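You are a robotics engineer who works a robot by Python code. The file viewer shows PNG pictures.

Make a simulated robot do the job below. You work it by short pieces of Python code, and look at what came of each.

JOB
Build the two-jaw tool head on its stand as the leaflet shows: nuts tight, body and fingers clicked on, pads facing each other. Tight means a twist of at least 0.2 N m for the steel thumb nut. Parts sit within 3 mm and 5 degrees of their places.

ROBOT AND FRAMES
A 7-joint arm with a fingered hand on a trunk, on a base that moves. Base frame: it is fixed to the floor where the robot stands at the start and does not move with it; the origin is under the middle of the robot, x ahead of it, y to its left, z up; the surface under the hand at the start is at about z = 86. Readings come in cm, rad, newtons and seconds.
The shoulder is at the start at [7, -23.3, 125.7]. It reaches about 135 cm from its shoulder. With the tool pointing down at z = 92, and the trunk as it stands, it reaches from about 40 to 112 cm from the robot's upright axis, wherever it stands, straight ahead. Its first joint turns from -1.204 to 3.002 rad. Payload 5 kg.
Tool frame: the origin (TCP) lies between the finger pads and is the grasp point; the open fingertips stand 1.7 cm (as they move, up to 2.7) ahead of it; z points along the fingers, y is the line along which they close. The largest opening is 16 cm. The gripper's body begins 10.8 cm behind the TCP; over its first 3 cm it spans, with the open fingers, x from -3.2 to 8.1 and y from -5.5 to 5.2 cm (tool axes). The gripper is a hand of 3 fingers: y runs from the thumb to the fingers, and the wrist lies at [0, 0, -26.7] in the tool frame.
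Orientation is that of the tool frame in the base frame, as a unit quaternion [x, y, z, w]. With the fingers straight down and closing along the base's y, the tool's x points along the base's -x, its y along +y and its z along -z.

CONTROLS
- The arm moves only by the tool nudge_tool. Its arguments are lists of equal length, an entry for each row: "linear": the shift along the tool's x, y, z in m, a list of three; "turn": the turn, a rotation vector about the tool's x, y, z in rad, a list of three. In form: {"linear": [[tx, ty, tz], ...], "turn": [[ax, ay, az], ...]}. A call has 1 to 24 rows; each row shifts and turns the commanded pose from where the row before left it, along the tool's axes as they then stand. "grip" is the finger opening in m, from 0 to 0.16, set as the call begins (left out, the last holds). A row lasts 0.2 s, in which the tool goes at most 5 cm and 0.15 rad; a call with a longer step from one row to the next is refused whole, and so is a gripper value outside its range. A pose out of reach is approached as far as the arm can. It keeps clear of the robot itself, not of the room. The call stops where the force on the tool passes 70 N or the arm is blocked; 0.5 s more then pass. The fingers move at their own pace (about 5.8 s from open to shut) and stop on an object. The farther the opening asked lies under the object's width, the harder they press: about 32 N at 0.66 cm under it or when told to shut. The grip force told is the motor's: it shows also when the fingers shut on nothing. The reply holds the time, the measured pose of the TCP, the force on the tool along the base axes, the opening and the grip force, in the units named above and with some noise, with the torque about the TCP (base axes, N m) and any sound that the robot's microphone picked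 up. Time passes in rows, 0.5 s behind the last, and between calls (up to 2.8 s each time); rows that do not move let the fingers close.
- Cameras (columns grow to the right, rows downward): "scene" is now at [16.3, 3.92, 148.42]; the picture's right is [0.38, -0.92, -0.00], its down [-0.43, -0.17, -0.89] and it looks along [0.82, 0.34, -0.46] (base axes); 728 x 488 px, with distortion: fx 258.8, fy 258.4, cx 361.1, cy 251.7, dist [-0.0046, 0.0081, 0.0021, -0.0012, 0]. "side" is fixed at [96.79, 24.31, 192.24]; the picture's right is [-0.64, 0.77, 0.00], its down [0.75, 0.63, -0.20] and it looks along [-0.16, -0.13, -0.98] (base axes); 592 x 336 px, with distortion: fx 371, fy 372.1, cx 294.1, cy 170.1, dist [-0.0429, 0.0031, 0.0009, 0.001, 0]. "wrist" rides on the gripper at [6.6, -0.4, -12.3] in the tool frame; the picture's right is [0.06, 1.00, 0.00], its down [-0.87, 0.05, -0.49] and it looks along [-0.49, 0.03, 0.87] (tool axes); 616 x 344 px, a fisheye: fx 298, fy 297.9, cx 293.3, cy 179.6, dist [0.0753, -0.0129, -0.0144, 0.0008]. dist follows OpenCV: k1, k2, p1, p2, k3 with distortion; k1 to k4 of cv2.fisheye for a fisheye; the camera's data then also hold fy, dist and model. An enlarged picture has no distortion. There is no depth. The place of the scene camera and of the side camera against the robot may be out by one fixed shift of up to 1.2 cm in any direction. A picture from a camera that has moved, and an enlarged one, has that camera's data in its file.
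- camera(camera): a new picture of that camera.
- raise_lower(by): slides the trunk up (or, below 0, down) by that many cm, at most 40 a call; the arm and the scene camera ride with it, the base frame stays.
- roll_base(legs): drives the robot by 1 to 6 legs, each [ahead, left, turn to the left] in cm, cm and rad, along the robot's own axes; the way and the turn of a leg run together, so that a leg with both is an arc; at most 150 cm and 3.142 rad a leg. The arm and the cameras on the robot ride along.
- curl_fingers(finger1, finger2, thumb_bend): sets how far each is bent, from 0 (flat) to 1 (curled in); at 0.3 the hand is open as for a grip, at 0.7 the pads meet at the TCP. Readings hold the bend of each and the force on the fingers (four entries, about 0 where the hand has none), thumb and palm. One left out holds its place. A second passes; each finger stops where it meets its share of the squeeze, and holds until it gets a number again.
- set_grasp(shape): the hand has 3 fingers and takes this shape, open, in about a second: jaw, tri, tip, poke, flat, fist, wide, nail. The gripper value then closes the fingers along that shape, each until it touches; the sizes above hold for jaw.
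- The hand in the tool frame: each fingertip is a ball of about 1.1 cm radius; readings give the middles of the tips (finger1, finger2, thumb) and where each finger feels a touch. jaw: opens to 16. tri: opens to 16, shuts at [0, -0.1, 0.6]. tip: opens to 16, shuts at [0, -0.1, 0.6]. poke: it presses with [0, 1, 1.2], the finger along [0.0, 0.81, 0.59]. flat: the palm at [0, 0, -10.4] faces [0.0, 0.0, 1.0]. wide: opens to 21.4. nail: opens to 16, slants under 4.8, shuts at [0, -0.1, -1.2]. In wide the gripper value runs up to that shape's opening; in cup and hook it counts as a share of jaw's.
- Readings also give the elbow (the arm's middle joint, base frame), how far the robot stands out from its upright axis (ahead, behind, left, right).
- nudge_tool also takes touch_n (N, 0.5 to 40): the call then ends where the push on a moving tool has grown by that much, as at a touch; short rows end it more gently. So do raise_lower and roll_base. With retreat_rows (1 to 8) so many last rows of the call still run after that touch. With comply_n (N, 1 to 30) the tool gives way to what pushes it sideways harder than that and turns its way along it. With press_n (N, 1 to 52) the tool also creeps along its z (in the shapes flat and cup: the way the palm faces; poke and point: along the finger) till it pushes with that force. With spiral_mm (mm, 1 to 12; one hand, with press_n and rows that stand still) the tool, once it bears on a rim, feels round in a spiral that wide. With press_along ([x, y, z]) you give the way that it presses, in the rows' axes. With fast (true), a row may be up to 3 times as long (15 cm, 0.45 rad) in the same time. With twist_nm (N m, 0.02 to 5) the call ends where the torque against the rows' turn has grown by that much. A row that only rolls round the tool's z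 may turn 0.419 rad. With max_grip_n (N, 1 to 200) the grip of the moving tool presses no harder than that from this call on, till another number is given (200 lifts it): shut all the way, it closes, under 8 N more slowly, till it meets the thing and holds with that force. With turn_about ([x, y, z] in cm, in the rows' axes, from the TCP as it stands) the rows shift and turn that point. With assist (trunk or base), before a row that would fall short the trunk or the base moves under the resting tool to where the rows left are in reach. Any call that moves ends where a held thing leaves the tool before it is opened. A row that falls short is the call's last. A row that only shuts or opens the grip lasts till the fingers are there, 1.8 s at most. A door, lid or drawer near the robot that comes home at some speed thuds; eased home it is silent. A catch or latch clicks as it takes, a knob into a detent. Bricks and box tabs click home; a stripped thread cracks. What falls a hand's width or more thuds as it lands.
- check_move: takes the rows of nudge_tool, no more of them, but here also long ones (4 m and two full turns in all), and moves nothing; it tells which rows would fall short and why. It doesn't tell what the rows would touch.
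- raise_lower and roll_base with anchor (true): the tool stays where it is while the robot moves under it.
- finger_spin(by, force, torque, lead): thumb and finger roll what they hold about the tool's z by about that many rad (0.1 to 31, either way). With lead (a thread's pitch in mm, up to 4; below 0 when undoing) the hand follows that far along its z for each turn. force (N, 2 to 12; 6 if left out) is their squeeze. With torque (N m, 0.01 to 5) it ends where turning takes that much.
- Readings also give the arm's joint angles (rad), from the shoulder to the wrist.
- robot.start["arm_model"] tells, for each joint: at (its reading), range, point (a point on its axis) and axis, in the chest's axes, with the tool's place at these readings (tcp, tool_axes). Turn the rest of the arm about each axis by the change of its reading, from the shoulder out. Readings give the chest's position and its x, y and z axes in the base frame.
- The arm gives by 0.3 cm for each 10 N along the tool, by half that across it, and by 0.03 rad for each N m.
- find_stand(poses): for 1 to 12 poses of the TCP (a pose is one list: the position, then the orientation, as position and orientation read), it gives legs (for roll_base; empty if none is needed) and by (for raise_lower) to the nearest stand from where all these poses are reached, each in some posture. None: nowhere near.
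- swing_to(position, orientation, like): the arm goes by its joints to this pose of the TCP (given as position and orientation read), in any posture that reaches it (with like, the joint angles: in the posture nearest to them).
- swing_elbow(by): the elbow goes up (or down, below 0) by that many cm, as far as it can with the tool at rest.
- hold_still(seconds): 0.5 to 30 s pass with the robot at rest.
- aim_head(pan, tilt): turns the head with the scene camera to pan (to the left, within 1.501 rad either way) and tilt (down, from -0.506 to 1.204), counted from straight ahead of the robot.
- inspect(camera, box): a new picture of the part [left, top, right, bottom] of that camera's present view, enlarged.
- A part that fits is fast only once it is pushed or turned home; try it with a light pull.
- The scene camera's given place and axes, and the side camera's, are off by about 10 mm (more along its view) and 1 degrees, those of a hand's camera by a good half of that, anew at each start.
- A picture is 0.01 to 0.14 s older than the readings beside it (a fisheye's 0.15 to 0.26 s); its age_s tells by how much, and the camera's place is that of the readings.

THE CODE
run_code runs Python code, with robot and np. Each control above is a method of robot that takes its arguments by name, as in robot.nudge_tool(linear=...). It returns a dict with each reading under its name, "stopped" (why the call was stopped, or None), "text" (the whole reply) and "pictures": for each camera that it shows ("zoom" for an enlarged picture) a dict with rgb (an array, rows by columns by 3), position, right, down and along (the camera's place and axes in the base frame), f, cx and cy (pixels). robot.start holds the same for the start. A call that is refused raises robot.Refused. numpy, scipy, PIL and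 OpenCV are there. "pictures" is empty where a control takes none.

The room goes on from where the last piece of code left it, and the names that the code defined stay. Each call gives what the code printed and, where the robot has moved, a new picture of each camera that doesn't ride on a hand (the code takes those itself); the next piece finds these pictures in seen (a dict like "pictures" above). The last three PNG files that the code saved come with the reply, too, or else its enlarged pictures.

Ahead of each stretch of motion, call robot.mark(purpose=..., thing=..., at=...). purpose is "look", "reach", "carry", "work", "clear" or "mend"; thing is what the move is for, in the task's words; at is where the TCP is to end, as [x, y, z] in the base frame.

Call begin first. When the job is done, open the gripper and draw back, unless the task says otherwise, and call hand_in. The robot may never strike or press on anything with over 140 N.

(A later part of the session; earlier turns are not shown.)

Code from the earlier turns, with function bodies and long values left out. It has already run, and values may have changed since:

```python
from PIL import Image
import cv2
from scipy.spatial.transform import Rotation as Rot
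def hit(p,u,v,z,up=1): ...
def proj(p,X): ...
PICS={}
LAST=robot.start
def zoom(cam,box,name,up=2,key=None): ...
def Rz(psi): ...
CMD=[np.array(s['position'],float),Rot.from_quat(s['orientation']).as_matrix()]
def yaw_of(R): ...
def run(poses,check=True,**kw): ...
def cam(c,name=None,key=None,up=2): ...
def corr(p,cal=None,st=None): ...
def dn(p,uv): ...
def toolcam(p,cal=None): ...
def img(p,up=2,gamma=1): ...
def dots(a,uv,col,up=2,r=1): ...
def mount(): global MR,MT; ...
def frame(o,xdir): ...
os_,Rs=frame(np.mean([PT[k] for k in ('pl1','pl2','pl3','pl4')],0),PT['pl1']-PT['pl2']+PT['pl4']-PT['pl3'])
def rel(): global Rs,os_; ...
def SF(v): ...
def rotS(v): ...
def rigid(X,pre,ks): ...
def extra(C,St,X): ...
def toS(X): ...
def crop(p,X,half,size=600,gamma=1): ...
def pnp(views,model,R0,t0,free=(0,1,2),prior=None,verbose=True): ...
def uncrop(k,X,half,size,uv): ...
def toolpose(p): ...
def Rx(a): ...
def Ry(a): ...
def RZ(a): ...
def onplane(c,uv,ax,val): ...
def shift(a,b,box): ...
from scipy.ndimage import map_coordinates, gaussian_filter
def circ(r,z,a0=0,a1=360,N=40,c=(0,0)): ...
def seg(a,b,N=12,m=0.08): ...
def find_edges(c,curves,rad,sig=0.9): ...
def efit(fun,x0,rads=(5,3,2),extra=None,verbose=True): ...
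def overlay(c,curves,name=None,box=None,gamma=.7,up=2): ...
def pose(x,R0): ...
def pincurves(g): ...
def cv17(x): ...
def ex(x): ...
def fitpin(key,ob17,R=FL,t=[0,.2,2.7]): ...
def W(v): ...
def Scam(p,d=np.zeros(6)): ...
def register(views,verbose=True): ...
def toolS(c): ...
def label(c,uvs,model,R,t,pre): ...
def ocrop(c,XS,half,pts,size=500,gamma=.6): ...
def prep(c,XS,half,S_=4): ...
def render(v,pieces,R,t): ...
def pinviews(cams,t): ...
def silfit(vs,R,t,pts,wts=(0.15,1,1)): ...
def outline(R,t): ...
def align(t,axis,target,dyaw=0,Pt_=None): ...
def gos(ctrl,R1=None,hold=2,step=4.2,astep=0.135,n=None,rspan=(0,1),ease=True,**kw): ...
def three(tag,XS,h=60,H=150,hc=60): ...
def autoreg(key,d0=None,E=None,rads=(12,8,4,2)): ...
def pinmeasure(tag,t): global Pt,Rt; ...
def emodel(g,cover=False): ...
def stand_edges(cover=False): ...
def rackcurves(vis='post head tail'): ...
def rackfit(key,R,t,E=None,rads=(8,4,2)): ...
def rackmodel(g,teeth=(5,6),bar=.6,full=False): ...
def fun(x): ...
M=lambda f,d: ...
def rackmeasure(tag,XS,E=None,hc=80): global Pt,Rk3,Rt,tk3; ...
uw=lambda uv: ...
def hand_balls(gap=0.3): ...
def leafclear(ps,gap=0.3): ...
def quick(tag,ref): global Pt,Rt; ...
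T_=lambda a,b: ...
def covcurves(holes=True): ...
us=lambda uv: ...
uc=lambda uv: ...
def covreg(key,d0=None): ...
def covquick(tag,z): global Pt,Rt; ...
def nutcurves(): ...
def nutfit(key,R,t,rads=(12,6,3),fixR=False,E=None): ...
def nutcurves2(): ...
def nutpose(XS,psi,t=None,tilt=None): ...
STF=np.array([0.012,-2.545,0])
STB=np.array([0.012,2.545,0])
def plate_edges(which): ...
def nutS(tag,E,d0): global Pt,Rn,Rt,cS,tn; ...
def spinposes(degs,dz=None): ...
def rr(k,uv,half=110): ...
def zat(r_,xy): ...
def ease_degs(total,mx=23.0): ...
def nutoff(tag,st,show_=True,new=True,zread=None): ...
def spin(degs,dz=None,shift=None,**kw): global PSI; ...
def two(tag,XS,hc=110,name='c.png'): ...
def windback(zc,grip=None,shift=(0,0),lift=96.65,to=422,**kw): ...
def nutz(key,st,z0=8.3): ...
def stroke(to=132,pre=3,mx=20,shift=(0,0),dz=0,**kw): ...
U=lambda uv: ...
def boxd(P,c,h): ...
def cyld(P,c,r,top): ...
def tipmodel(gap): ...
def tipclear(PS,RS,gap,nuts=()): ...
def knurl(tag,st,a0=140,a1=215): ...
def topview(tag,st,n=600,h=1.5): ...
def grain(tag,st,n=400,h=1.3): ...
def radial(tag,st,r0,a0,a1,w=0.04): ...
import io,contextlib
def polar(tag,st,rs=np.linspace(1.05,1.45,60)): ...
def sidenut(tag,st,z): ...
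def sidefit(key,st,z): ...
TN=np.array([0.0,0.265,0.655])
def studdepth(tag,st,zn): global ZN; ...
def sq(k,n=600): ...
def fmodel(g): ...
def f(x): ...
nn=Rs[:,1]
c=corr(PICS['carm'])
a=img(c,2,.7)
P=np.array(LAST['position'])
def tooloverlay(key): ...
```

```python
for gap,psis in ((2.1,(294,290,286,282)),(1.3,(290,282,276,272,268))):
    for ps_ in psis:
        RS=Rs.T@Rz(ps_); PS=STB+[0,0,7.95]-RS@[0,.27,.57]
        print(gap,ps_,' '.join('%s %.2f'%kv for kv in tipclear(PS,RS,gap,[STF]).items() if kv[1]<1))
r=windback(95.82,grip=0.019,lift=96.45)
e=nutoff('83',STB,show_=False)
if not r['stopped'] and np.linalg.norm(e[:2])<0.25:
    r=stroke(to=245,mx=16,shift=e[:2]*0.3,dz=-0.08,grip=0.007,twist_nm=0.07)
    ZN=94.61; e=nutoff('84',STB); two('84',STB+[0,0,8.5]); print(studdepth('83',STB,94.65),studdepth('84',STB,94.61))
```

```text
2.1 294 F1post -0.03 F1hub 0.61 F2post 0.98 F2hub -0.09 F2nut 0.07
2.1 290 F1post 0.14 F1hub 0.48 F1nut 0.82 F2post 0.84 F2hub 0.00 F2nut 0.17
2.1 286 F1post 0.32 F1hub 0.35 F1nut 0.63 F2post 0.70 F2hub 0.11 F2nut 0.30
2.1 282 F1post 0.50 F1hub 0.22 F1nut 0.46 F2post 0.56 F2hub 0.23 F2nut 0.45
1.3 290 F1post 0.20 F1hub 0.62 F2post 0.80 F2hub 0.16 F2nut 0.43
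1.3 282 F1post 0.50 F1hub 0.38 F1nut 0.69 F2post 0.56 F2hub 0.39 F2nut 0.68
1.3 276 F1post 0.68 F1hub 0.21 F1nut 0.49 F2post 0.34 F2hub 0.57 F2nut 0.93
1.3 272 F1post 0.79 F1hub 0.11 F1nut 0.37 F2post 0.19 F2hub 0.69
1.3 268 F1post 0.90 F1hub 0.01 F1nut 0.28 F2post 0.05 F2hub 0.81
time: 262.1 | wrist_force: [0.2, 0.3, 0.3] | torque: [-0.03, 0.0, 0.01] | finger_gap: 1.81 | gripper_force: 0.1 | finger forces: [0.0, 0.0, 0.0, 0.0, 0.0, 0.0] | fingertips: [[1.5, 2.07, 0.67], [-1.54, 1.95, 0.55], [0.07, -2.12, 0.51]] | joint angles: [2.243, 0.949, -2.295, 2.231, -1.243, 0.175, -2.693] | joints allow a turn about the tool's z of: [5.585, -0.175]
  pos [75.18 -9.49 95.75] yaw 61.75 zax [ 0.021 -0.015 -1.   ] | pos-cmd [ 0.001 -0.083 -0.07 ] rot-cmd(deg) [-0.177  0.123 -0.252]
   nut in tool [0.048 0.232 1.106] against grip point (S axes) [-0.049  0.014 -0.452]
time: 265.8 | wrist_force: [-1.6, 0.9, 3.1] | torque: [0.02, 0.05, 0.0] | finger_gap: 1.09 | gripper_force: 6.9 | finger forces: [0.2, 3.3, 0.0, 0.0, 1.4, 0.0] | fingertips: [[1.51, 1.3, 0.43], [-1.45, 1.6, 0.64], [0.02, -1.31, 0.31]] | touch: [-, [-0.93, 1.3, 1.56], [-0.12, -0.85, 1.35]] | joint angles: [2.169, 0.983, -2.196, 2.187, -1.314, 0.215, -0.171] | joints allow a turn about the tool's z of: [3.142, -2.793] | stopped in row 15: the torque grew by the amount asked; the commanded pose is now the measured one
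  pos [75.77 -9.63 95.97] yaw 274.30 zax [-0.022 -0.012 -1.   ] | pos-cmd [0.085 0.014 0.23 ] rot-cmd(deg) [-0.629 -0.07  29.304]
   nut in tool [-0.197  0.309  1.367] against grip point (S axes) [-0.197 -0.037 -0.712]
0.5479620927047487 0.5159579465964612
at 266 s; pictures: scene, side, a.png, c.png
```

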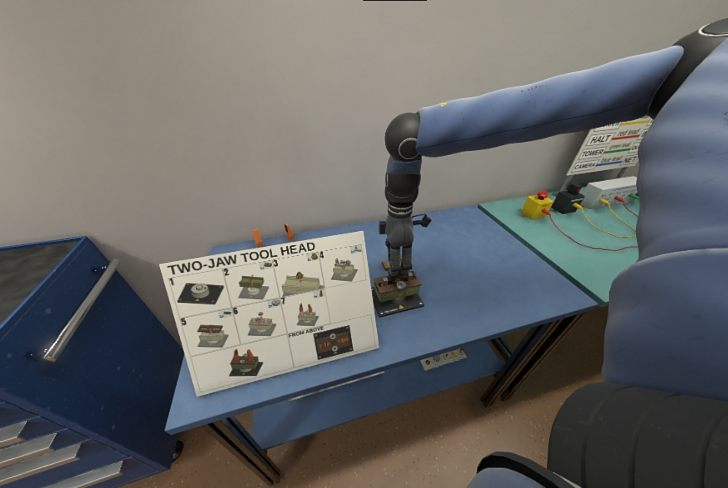

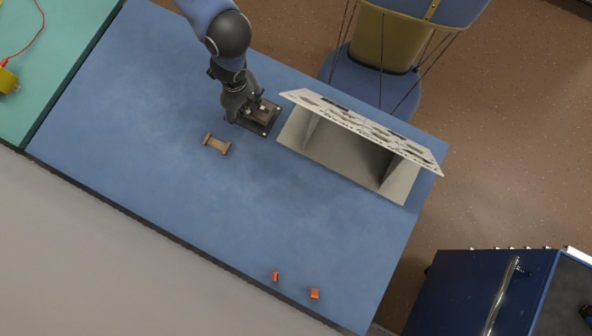

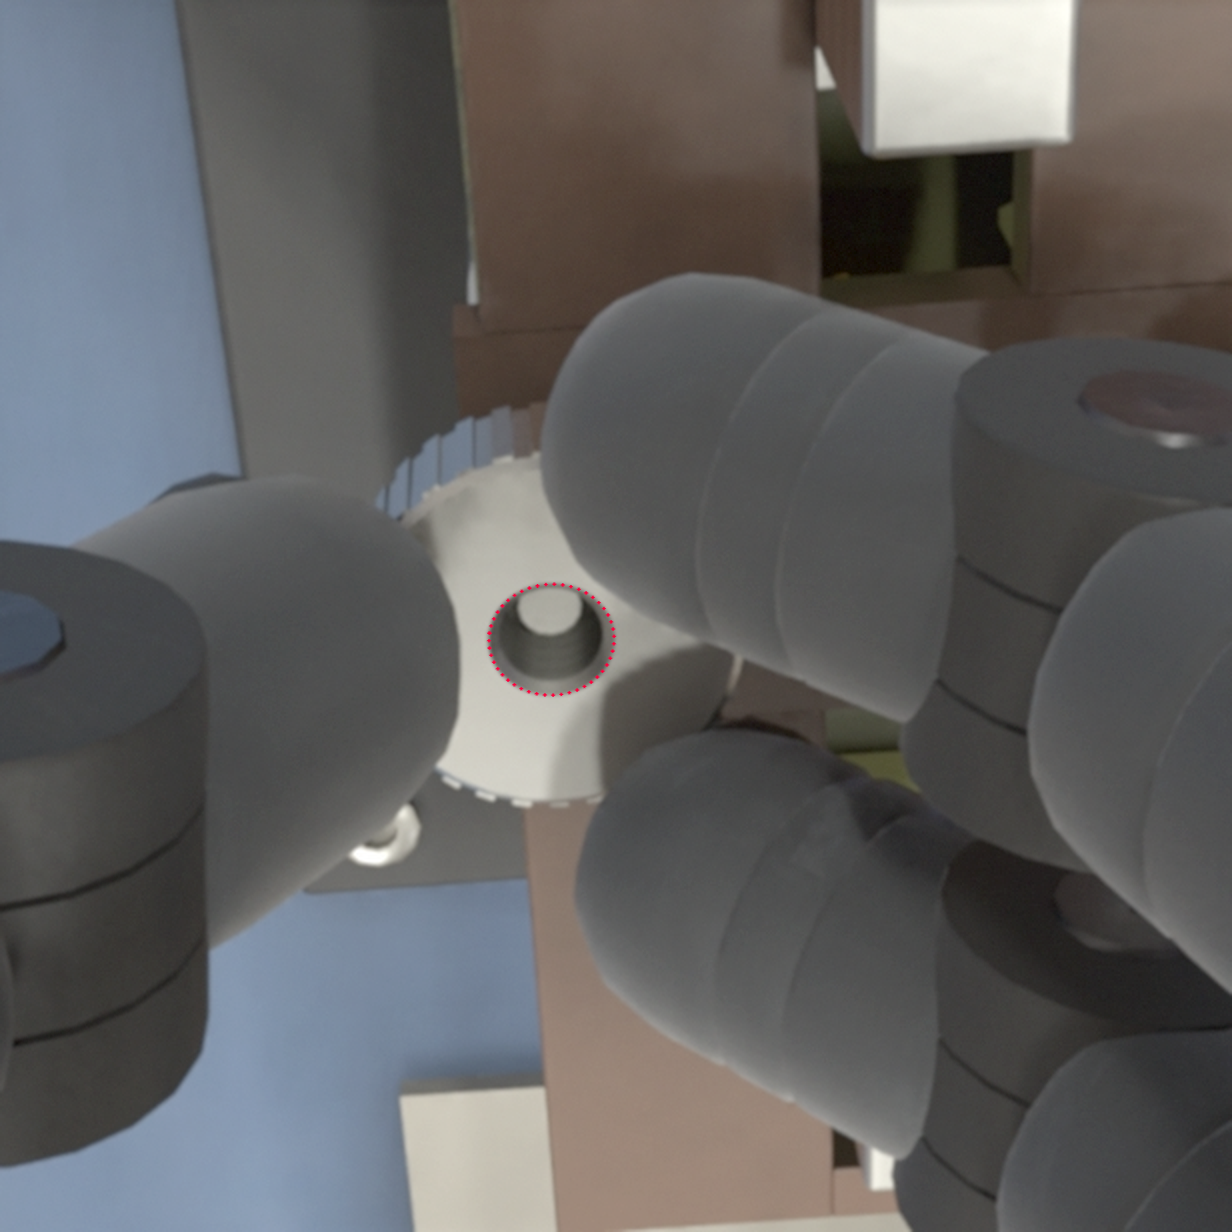

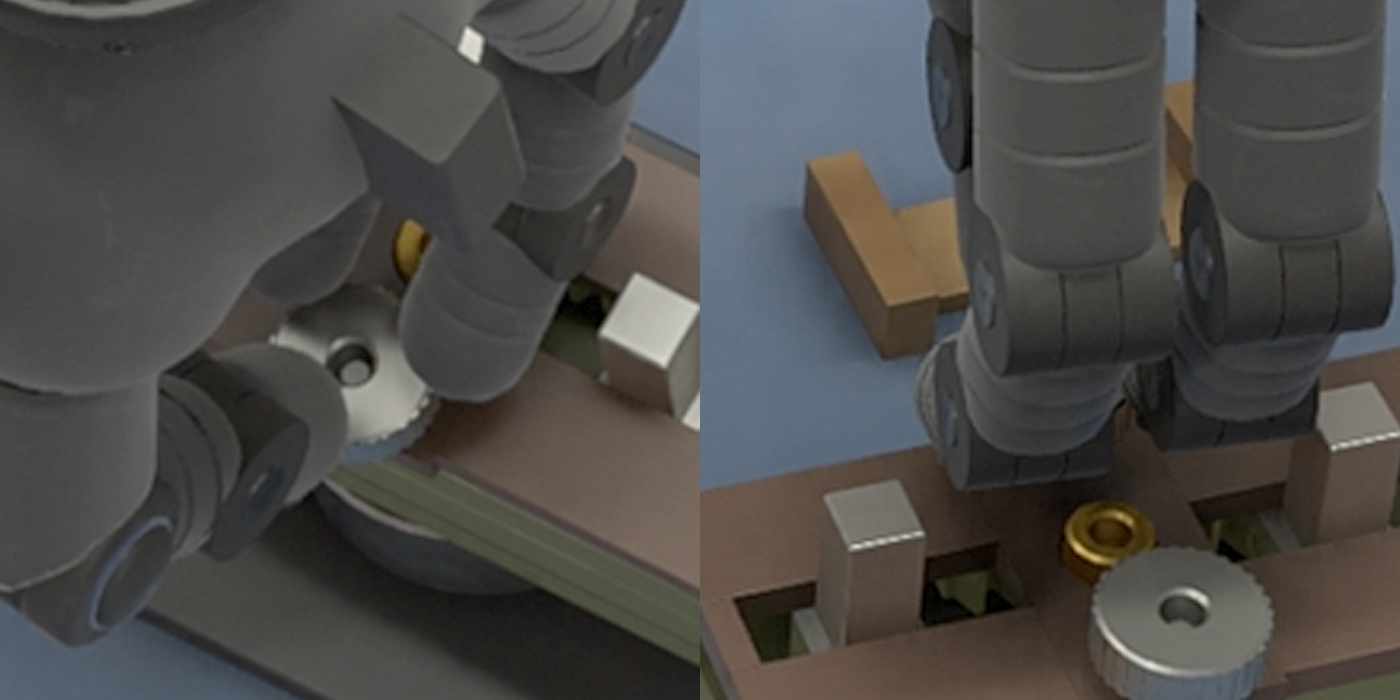

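```python
C=CMD[0]+CMD[1]@TN+np.r_[e[:2]*0.85,0]; R0=Rz(283)@Rx(-0.3); P=C-R0@TN; PSI=283
Rm=Rot.from_rotvec(0.5*Rot.from_matrix(R0@CMD[1].T).as_rotvec()).as_matrix()@CMD[1]
r=run([(CMD[0]+[0,0,0.1],CMD[1]),(CMD[0]+[0,0,0.15],CMD[1]),((P+CMD[0])/2+[0,0,0.1],Rm),(P,R0),(P,R0)],grip=0.0205)
e=nutoff('85',STB)
if np.linalg.norm(e[:2])<0.2:
    z0=CMD[0][2]; zr0=LAST['position'][2]; P=CMD[0]+np.r_[e[:2]*0.8,0]+SF([0,-0.05,0])
    r=run([(P+[0,0,-h],R0) for h in (0.25,0.5,0.62,0.7,0.78,0.86)],touch_n=2)
    if r['stopped']: CMD[0][2]=z0+(LAST['position'][2]-zr0)
    e=nutoff('86',STB); knurl('86',STB)
two('86',STB+[0,0,8.5])
```

```text
time: 267.5 | wrist_force: [-0.2, -1.1, 0.0] | torque: [0.03, -0.02, 0.01] | finger_gap: 2.09 | gripper_force: 0.1 | finger forces: [0.0, 0.1, 0.1, 0.1, 0.0, 0.0] | fingertips: [[1.48, 2.05, 0.64], [-1.58, 2.12, 0.63], [0.01, -2.2, 0.45]] | joint angles: [2.168, 0.99, -2.19, 2.204, -1.306, 0.187, -0.304] | joints allow a turn about the tool's z of: [3.316, -2.618]
  pos [75.71 -9.63 96.  ] yaw 282.66 zax [-0.001 -0.002 -1.   ] | pos-cmd [ 0.022 -0.19   0.025] rot-cmd(deg) [-0.023 -0.221 -0.337]
   nut in tool [-0.143  0.243  1.39 ] against grip point (S axes) [-0.144  0.02  -0.735]
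time: 269.2 | wrist_force: [0.2, -0.4, 0.9] | torque: [0.0, 0.06, -0.02] | finger_gap: 2.12 | gripper_force: 0.0 | finger forces: [0.8, 0.3, 0.0, 0.0, 0.1, 0.0] | fingertips: [[1.48, 2.05, 0.64], [-1.58, 2.12, 0.63], [0.01, -2.2, 0.45]] | touch: [[1.5, 1.96, 1.83], [-1.48, 1.86, 1.82], -] | joint angles: [2.166, 0.986, -2.206, 2.204, -1.29, 0.18, -0.3] | joints allow a turn about the tool's z of: [3.316, -2.618] | stopped in row 6: the force on the tool changed by as much as was asked; the commanded pose now lies on the row's line, as far along as the tool got
  pos [75.59 -9.56 95.18] yaw 282.59 zax [-0.003 -0.    -1.   ] | pos-cmd [-0.041 -0.225  0.065] rot-cmd(deg) [ 0.048 -0.131 -0.409]
   nut in tool [0.095 0.204 0.57 ] against grip point (S axes) [0.095 0.062 0.084]
   nut in tool [0.095 0.204 0.57 ] against grip point (S axes) [0.095 0.062 0.084]
86 yaw 282.5 phase 10.3 deg amp 49.8
at 269 s; pictures: scene, side, a.png, c.png
```

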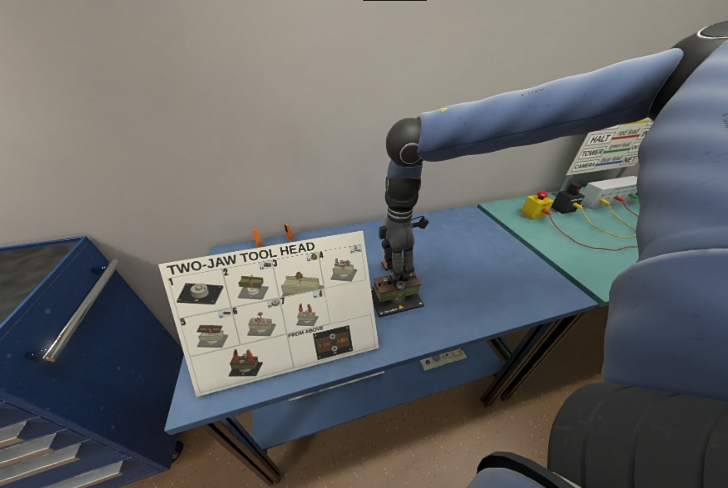

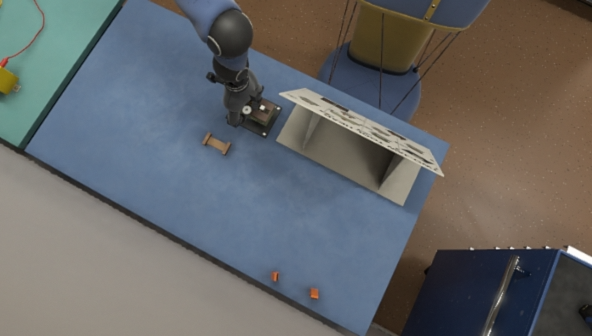

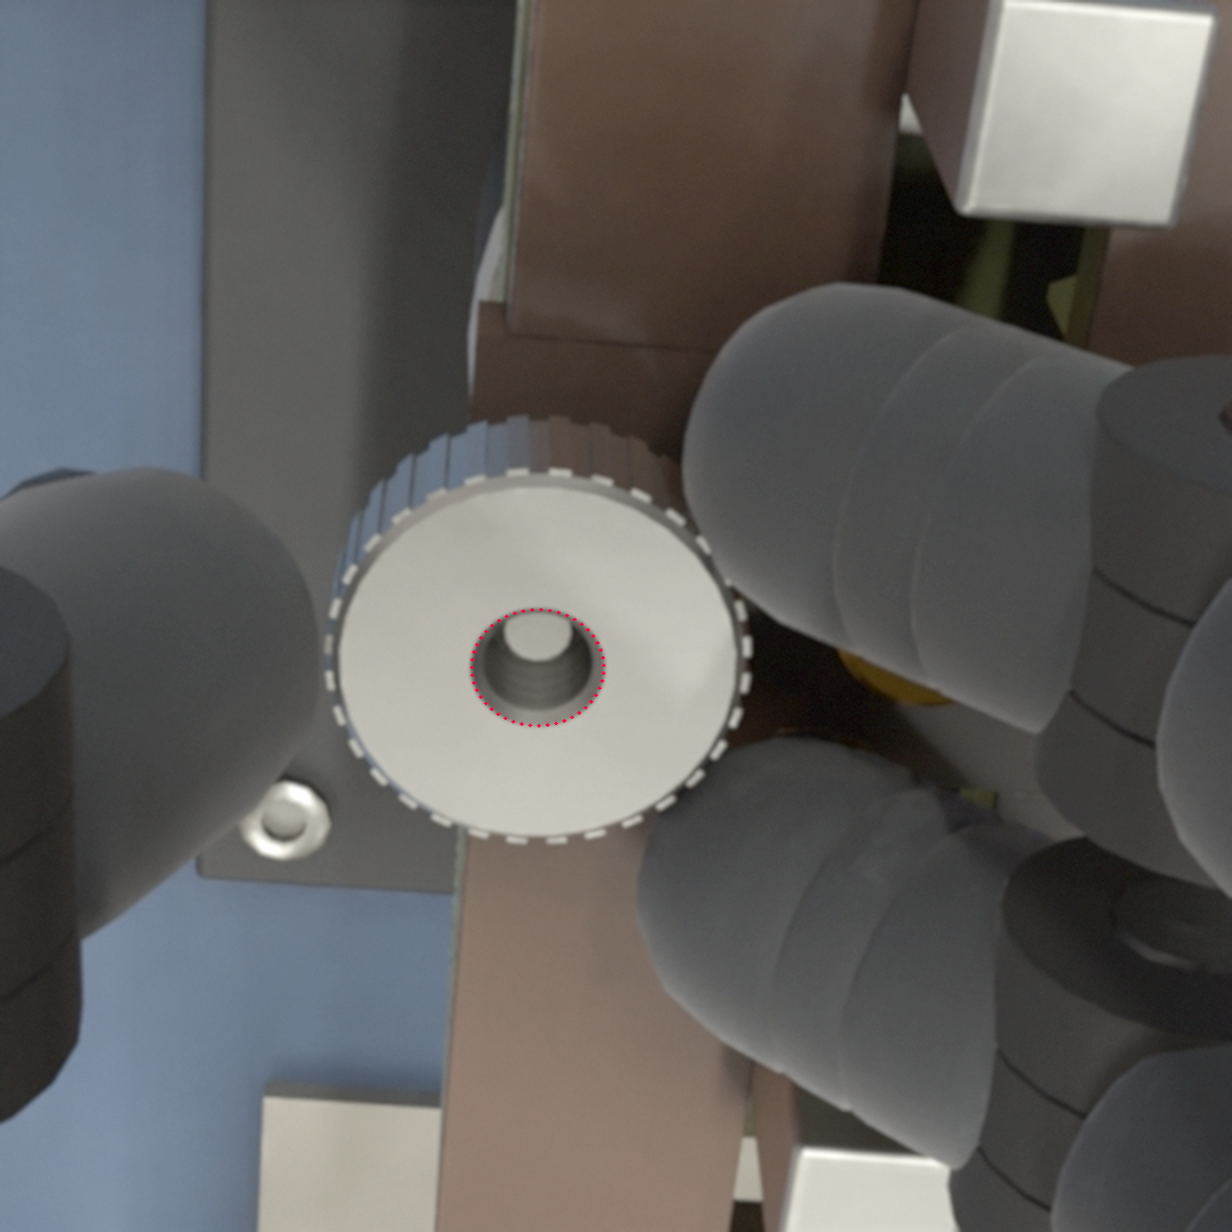

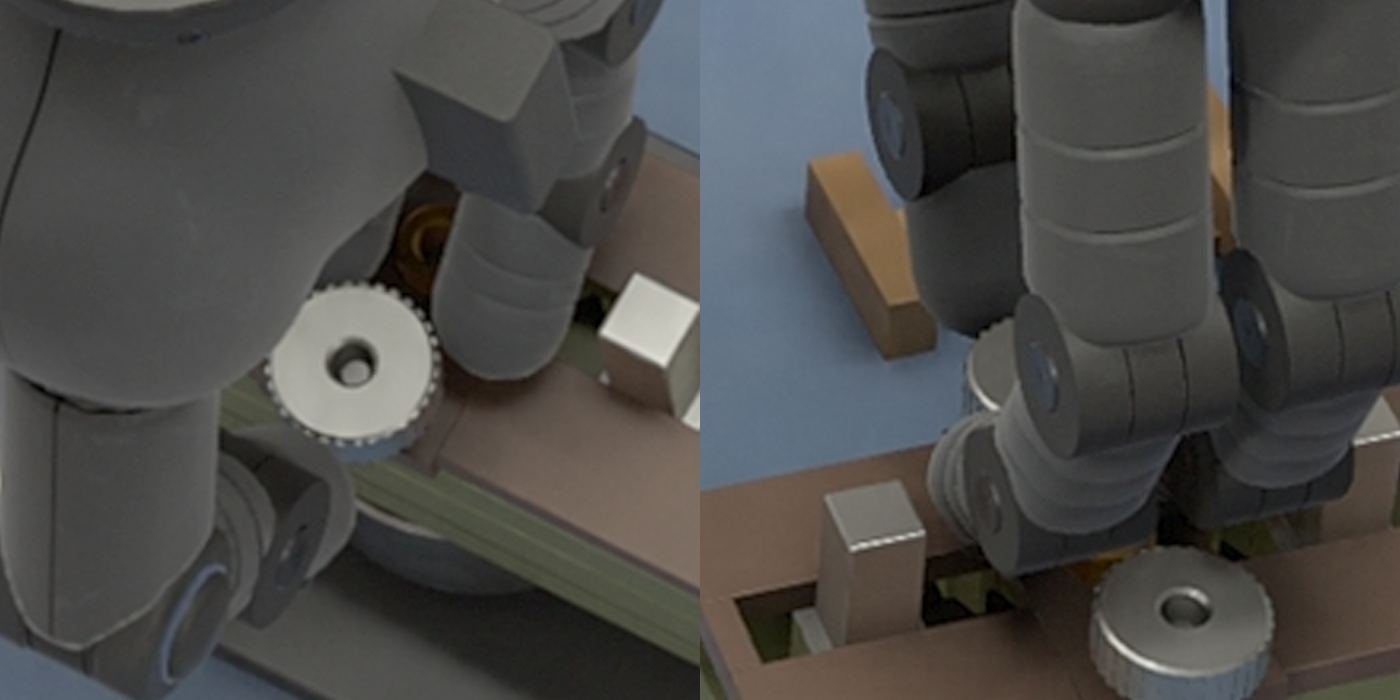

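```python
r=run([(CMD[0]+np.r_[e[:2]*0.6,0.04],CMD[1])]*8,grip=0.0,max_grip_n=34)
e=nutoff('87',STB,show_=False); knurl('87',STB)
if LAST['gripper_force']>20:
    r=spin(-np.array([1.5,3.5,5.5,7.5,9.0,9.0]),twist_nm=0.27)
e=nutoff('88',STB); knurl('88',STB); two('88',STB+[0,0,8.5])
```

```text
time: 271.5 | wrist_force: [-0.6, 3.1, -0.3] | mean force: [0.32, 1.6, 0.1] | torque: [-0.05, 0.05, 0.01] | finger_gap: 1.41 | gripper_force: 31.7 | finger forces: [18.4, 17.0, 0.0, 0.2, 28.3, 0.0] | fingertips: [[1.53, 1.76, 0.61], [-1.55, 1.53, 0.64], [0.05, -1.63, 0.36]] | touch: [[0.94, 1.15, 0.59], [-0.92, 1.24, 0.51], [0.08, -0.85, 0.39]] | joint angles: [2.166, 0.986, -2.206, 2.201, -1.29, 0.182, -0.305] | joints allow a turn about the tool's z of: [3.316, -2.618]
  pos [75.6  -9.47 95.13] yaw 282.82 zax [-0.004 -0.002 -1.   ] | pos-cmd [-0.079 -0.088 -0.065] rot-cmd(deg) [-0.041 -0.06  -0.176]
   nut in tool [0.057 0.305 0.521] against grip point (S axes) [ 0.058 -0.039  0.134]
   nut in tool [0.057 0.305 0.521] against grip point (S axes) [ 0.058 -0.039  0.134]
87 yaw 282.8 phase 10.2 deg amp 36.5
time: 273.0 | wrist_force: [2.3, 2.0, 0.0] | torque: [0.03, 0.05, 0.08] | finger_gap: 1.33 | gripper_force: 31.7 | finger forces: [19.8, 18.1, 0.0, 0.1, 30.1, 0.0] | fingertips: [[1.57, 1.55, 0.61], [-1.53, 1.62, 0.6], [0.03, -1.84, 0.36]] | touch: [[0.98, 1.08, 0.58], [-0.95, 1.1, 0.67], [-0.08, -0.95, 0.44]] | joint angles: [2.157, 0.995, -2.194, 2.201, -1.297, 0.183, -0.157] | joints allow a turn about the tool's z of: [3.142, -2.793]
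  pos [75.68 -9.62 95.18] yaw 273.97 zax [-0.007  0.001 -1.   ] | pos-cmd [-0.005 -0.196 -0.015] rot-cmd(deg) [ 0.088  0.109 -0.028]
   nut in tool [-0.029  0.272  0.572] against grip point (S axes) [-0.029 -0.003  0.083]
   nut in tool [-0.029  0.272  0.572] against grip point (S axes) [-0.029 -0.003  0.083]
88 yaw 273.9 phase 9.5 deg amp 49.0
at 273 s; pictures: scene, side, a.png, c.png
```

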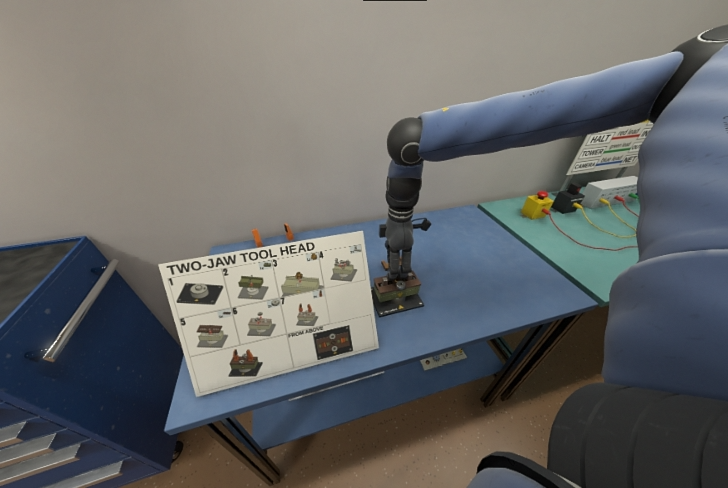

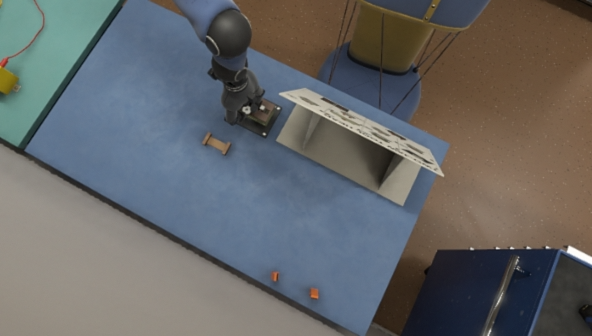

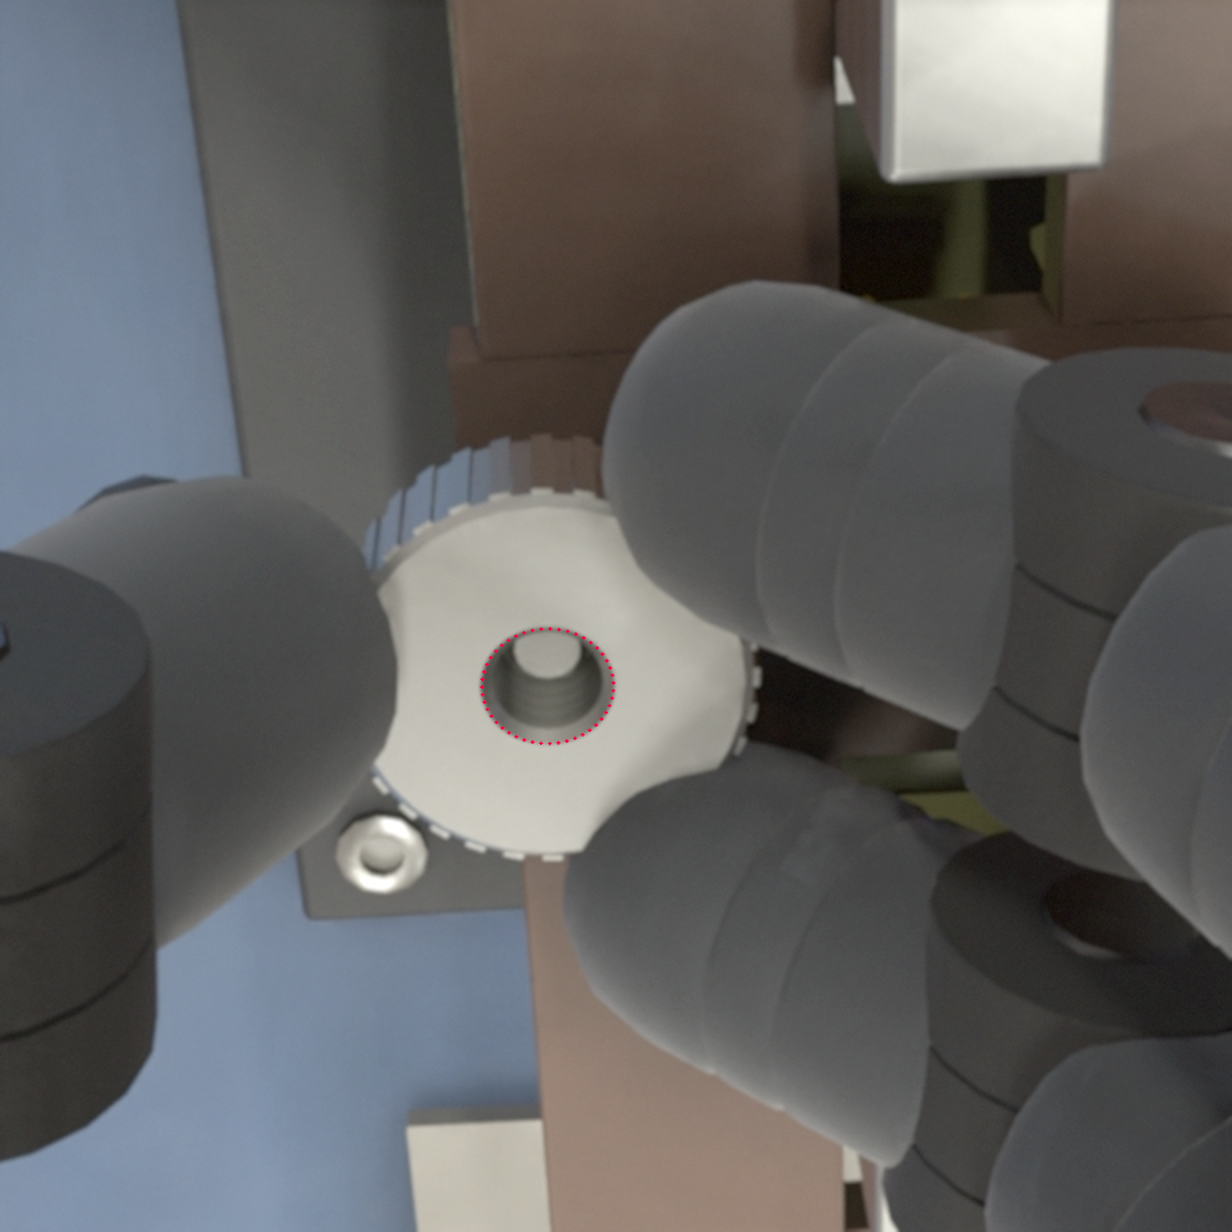

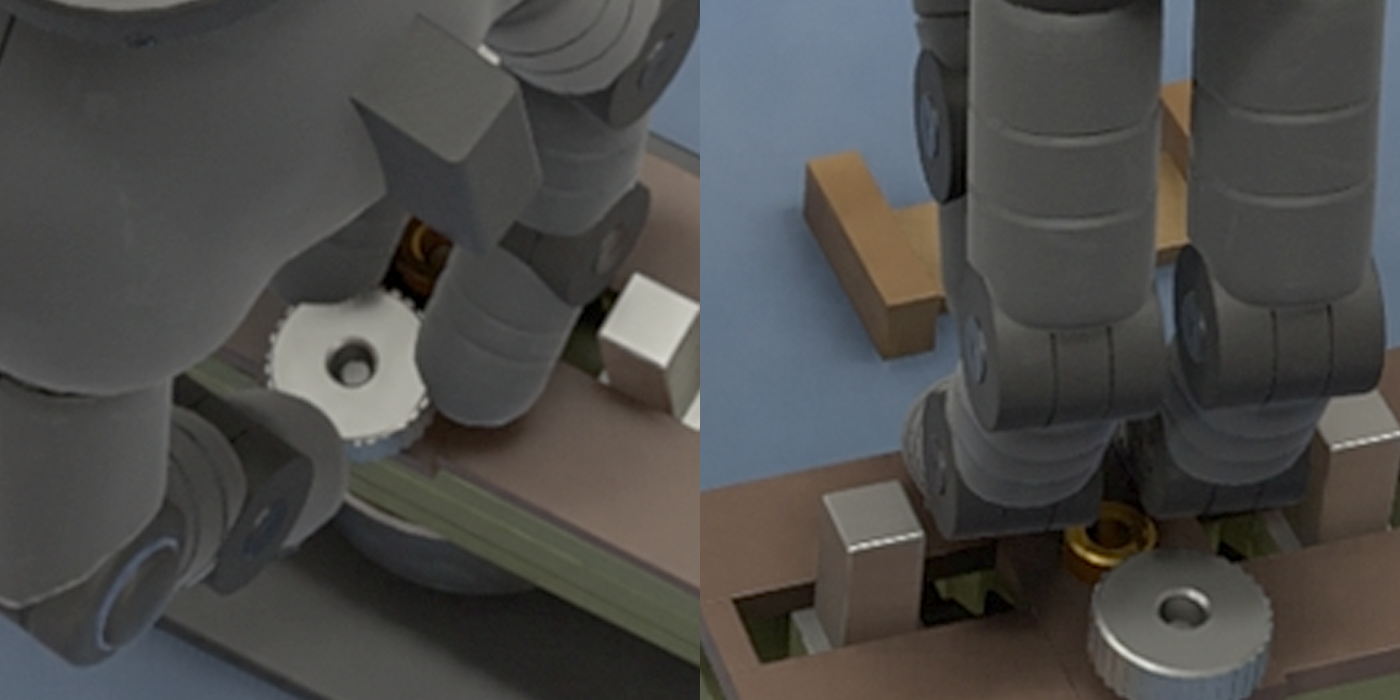

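```python
def toolview(tag,z=0.55,n=1000,h=4.0):
    p=PICS['w'+tag]; c=toolcam(p); yy,xx=np.meshgrid(np.linspace(-h,h,n),np.linspace(h,-h,n))
    uv=proj(c,np.c_[xx.ravel(),yy.ravel()+0.5,np.full(n*n,z)]); g=map_coordinates(np.asarray(p['rgb']).astype(float).mean(2),uv[:,::-1].T,order=1).reshape(n,n)
    return np.clip(255-900*np.hypot(*np.gradient(gaussian_filter(np.sqrt(g)*4,1.5))),0,255)
A,B=toolview('87'),toolview('88'); Image.fromarray(np.stack([B,A,A],-1).astype(np.uint8)).save('a.png')
A,B=toolview('67'),toolview('69'); Image.fromarray(np.stack([B,A,A],-1).astype(np.uint8)).save('b.png')
print(robot.start.keys()); print({k:v for k,v in robot.start.items() if k not in ('pictures','arm_model','text')})
```

```text
dict_keys(['stopped', 'text', 'time', 'position', 'orientation', 'wrist_force', 'torque', 'finger_gap', 'gripper_force', 'shape', 'bend', 'finger forces', 'fingertips', 'joint angles', 'elbow', 'trunk travel left (down, up)', 'robot x, y, heading', 'stands out', 'chest position', 'chest axes', 'head pan, tilt', 'pictures', 'arm_model'])
{'stopped': None, 'time': 0.0, 'position': [68.33, -12.5, 115.6], 'orientation': [0.0, 1.0, 0.001, 0.001], 'wrist_force': [0.5, -0.4, -0.2], 'torque': [-0.02, -0.02, 0.02], 'finger_gap': 15.97, 'gripper_force': 0.0, 'shape': 'jaw', 'bend': [0.3, 0.3, 0.3], 'finger forces': [0.0, 0.0, 0.0, 0.1, 0.0, 0.1], 'fingertips': [[1.48, 9.02, 0.69], [-1.45, 9.05, 0.73], [0.03, -9.23, 0.54]], 'joint angles': [2.183, 0.569, -1.838, 1.941, -1.461, 0.499, 1.33], 'elbow': [47.67, -50.39, 153.15], 'trunk travel left (down, up)': [-64.7, 29.3], 'robot x, y, heading': [0.04, 0.12, 0.003], 'stands out': [74.2, 28.0, 28.0, 59.7], 'chest position': [0.56, -0.47, 125.66], 'chest axes': [[1.0, 0.0, -0.0043], [0.0, 1.0, 0.0034], [0.0043, -0.0034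, 1.0]], 'head pan, tilt': [0.393, 0.48]}
at 273 s; pictures: a.png, b.png
```

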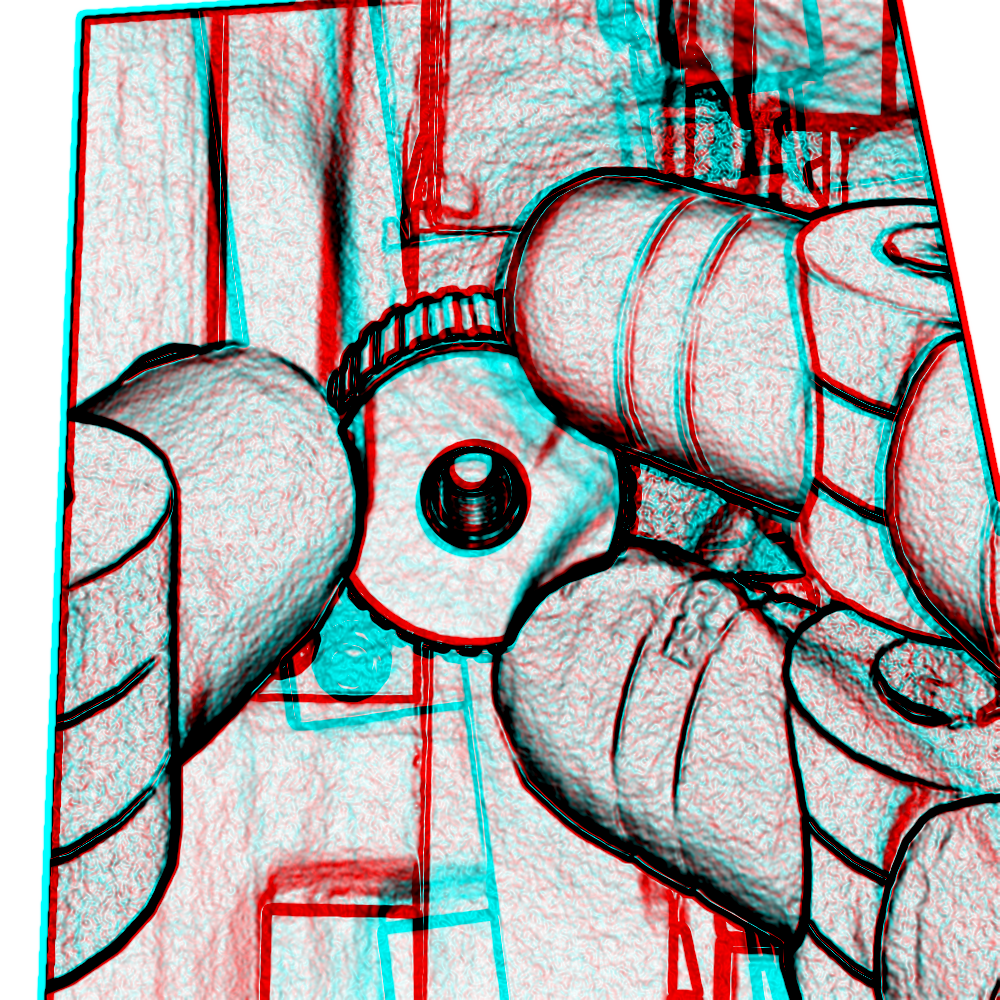

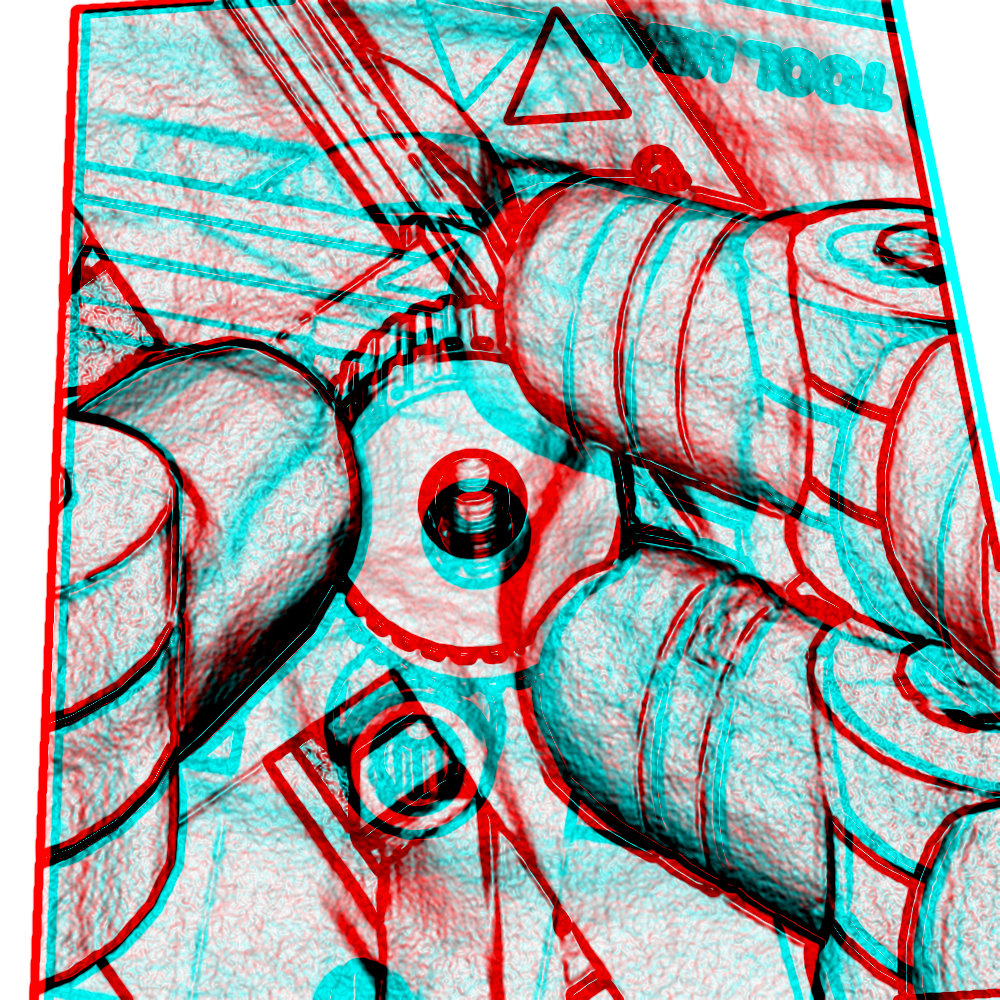

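```python
import time
t0=time.time(); p=cam('wrist'); u,v=proj(p,np.array(LAST['position'])+CMD[1]@[0,0.25,0.9])[0]; fr=[]
for i in range(30):
    q=zoom('wrist',[u-70,v-70,u+70,v+70],None,2); fr.append(np.asarray(q['rgb']).astype(float))
    if time.time()-t0>45: break
print(len(fr),time.time()-t0,np.std(fr,axis=0)[300:340,230:250].mean())
q['rgb']=np.mean(fr,0); PICS['w88m']=q
def facemap(tag,st):
    with contextlib.redirect_stdout(io.StringIO()): e=nutoff(tag,st,False,False)
    p=PICS['w'+tag]; Pw,Rw=toolpose(p); c=toolcam(p); t=TN+Rw.T@e; n=300; h=1.3
    xx,yy=np.meshgrid(np.linspace(-h,h,n),np.linspace(h,-h,n)); X=t+np.c_[xx.ravel(),yy.ravel(),np.zeros(n*n)]@Rw
    g=map_coordinates(np.asarray(p['rgb']).astype(float).mean(2),proj(c,X)[:,::-1].T,order=1).reshape(n,n); rr_=np.hypot(xx,yy)
    med=np.median(g[(rr_>.5)&(rr_<.8)]); m=(rr_>0.44)&(rr_<1.15)&(g>0.8*med)&(np.hypot(*np.gradient(gaussian_filter(g,1.5)))<1.2)
    m=cv2.erode(m.astype(np.uint8),np.ones((7,7),np.uint8)).astype(float)
    hp=(gaussian_filter(g*m,0.8)/(gaussian_filter(m,0.8)+1e-9)-gaussian_filter(g*m,4)/(gaussian_filter(m,4)+1e-9)); m2=cv2.erode(m.astype(np.uint8),np.ones((9,9),np.uint8))
    return np.clip(hp,-2,2)*m2
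T=facemap('88m',STB); ims=[T]
for tg in ('88','87','86','85'):
    A=facemap(tg,STB); ims.append(A); an=np.arange(-20,8,0.5)
    cc=[(cv2.warpAffine(A,cv2.getRotationMatrix2D((149.5,149.5),float(a_),1),(300,300))*T).sum()/np.sqrt((A**2).sum()*(T**2).sum()) for a_ in an]
    print(tg,'best',an[np.argmax(cc)],np.round(np.array(cc)[::2],2))
Image.fromarray(np.clip(128+120*np.hstack(ims[:4]),0,255).astype(np.uint8)).resize((1800,450)).save('a.png')
```

```text
30 15.013014554977417 4.548924171891609
88 best 0.0 [0.03 0.04 0.05 0.05 0.05 0.06 0.06 0.05 0.04 0.03 0.02 0.03 0.05 0.07 0.11 0.16 0.24 0.34 0.47 0.59 0.65 0.6  0.49 0.36 0.24 0.15 0.11 0.09]
87 best -1.0 [-0.02 -0.02 -0.02 -0.01 -0.01 -0.02 -0.02 -0.03 -0.02 -0.01  0.01  0.01  0.01  0.01  0.01  0.02  0.05  0.07  0.08  0.09  0.08  0.08  0.07  0.07
  0.07  0.07  0.07  0.07]
86 best 7.5 [ 0.02  0.01 -0.01 -0.03 -0.04 -0.04 -0.03 -0.01  0.01  0.03  0.03  0.03  0.02  0.02  0.01  0.01  0.01  0.01  0.02  0.03  0.03  0.02  0.01  0.
 -0.    0.01  0.02  0.03]
85 best 0.5 [-0.01 -0.01 -0.01 -0.02 -0.02 -0.03 -0.04 -0.04 -0.05 -0.05 -0.04 -0.02 -0.01  0.01  0.01  0.   -0.    0.01  0.03  0.05  0.07  0.07  0.06  0.05
  0.05  0.06  0.06  0.06]
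at 273 s; pictures: a.png
```

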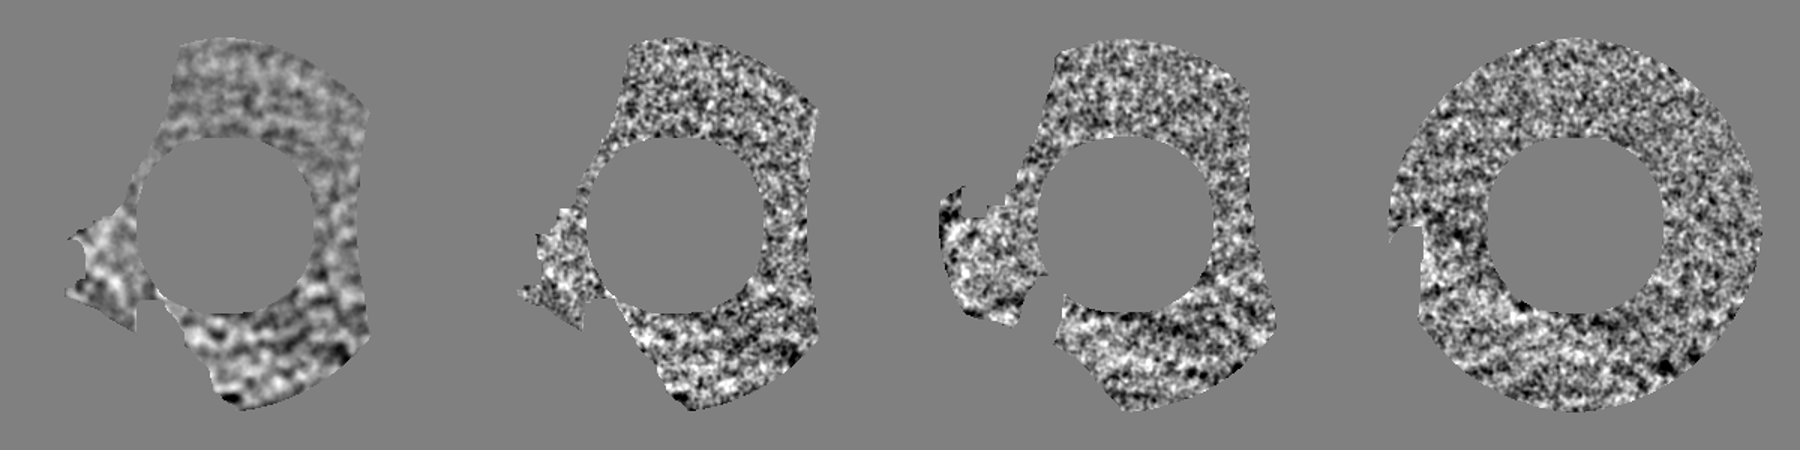

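```python
def radial(tag,st,r0,a0,a1,sgn,z=0,w=0.035):
    with contextlib.redirect_stdout(io.StringIO()): e=nutoff(tag,st,False,False)
    p=PICS['w'+tag]; Pw,Rw=toolpose(p); c=toolcam(p); t=TN+Rw.T@e; y=yaw_of(Rw)
    a=np.radians(y+np.arange(a0,a1,0.5)); rs=np.linspace(r0-w,r0+w,41); G=gaussian_filter(np.asarray(p['rgb']).astype(float).mean(2),0.6)
    V=np.array([map_coordinates(G,proj(c,t+np.c_[r*np.cos(a),r*np.sin(a),0*a+z]@Rw)[:,::-1].T,order=3) for r in rs]).T
    D=np.maximum(sgn*np.gradient(V,axis=1),0)**3+1e-9; return a,(D*rs).sum(1)/D.sum(1)
for tag in ('85','86','87','88m'):
    for r0,a0,a1,sg in ((0.398,0,360,1),(1.19,140,215,-1)) + (((1.19,0,360,-1),) if tag in ('86',) else ()):
        a,q=radial(tag,STB,r0,a0,a1,sg); q=(q-gaussian_filter(q,24,mode='nearest'))*(np.hanning(len(q))*2 if a1-a0<300 else 1)
        S={k:(q*np.exp(1j*k*a)).sum()/len(q)*2e4 for k in (12,14,16,18,20,22,24,28,30,32,36,40,48)}
        print(tag,r0,' '.join('%d:%.0f@%.1f'%(k,abs(z),np.degrees(np.angle(z))/k%(360/k)) for k,z in S.items()))
Image.fromarray(np.hstack([img(PICS[k],6,1)[1700:2300,1330:1930] for k in ('w86','w87','w88m')])).save('a.png')
```

```text
85 0.398 12:1@19.8 14:3@3.7 16:1@4.8 18:1@14.7 20:0@7.4 22:0@8.5 24:0@11.9 28:0@7.9 30:0@1.7 32:5@10.5 36:0@1.9 40:0@3.3 48:1@2.2
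85 1.19 12:6@23.4 14:6@7.1 16:5@17.5 18:4@4.5 20:2@12.1 22:3@11.7 24:17@3.5 28:56@4.1 30:67@10.4 32:65@4.6 36:28@4.8 40:5@2.3 48:2@3.6
86 0.398 12:0@11.8 14:1@22.6 16:1@5.9 18:0@13.6 20:0@7.1 22:2@12.8 24:1@4.4 28:1@1.1 30:1@3.5 32:4@10.6 36:1@2.0 40:0@2.8 48:0@0.8
86 1.19 12:13@21.6 14:13@6.1 16:12@17.1 18:8@5.1 20:4@12.1 22:4@14.4 24:16@4.2 28:60@4.0 30:74@10.2 32:72@4.4 36:31@4.6 40:6@2.2 48:10@4.8
86 1.19 12:3@23.2 14:4@5.8 16:1@17.4 18:1@4.8 20:1@12.4 22:1@4.7 24:1@4.0 28:5@6.9 30:21@10.1 32:7@3.9 36:5@1.3 40:0@2.1 48:3@4.4
87 0.398 12:1@16.8 14:2@3.9 16:1@14.3 18:1@19.1 20:1@4.4 22:0@13.2 24:1@14.8 28:0@12.4 30:1@3.7 32:5@10.5 36:1@3.0 40:0@4.5 48:0@6.0
87 1.19 12:23@15.6 14:23@4.3 16:23@18.6 18:24@9.7 20:27@2.6 22:35@12.8 24:43@5.6 28:33@5.4 30:33@10.2 32:47@3.6 36:55@3.9 40:30@4.8 48:20@1.4
88m 0.398 12:1@16.6 14:2@23.3 16:1@4.7 18:1@11.0 20:1@17.0 22:1@3.9 24:0@9.7 28:1@2.9 30:0@9.3 32:4@9.5 36:1@2.0 40:0@8.6 48:0@3.7
88m 1.19 12:21@7.5 14:21@22.4 16:23@10.9 18:25@1.5 20:23@11.5 22:10@2.2 24:18@4.5 28:89@3.9 30:110@9.7 32:108@3.6 36:52@3.5 40:2@8.8 48:23@2.3
at 273 s; pictures: a.png
```

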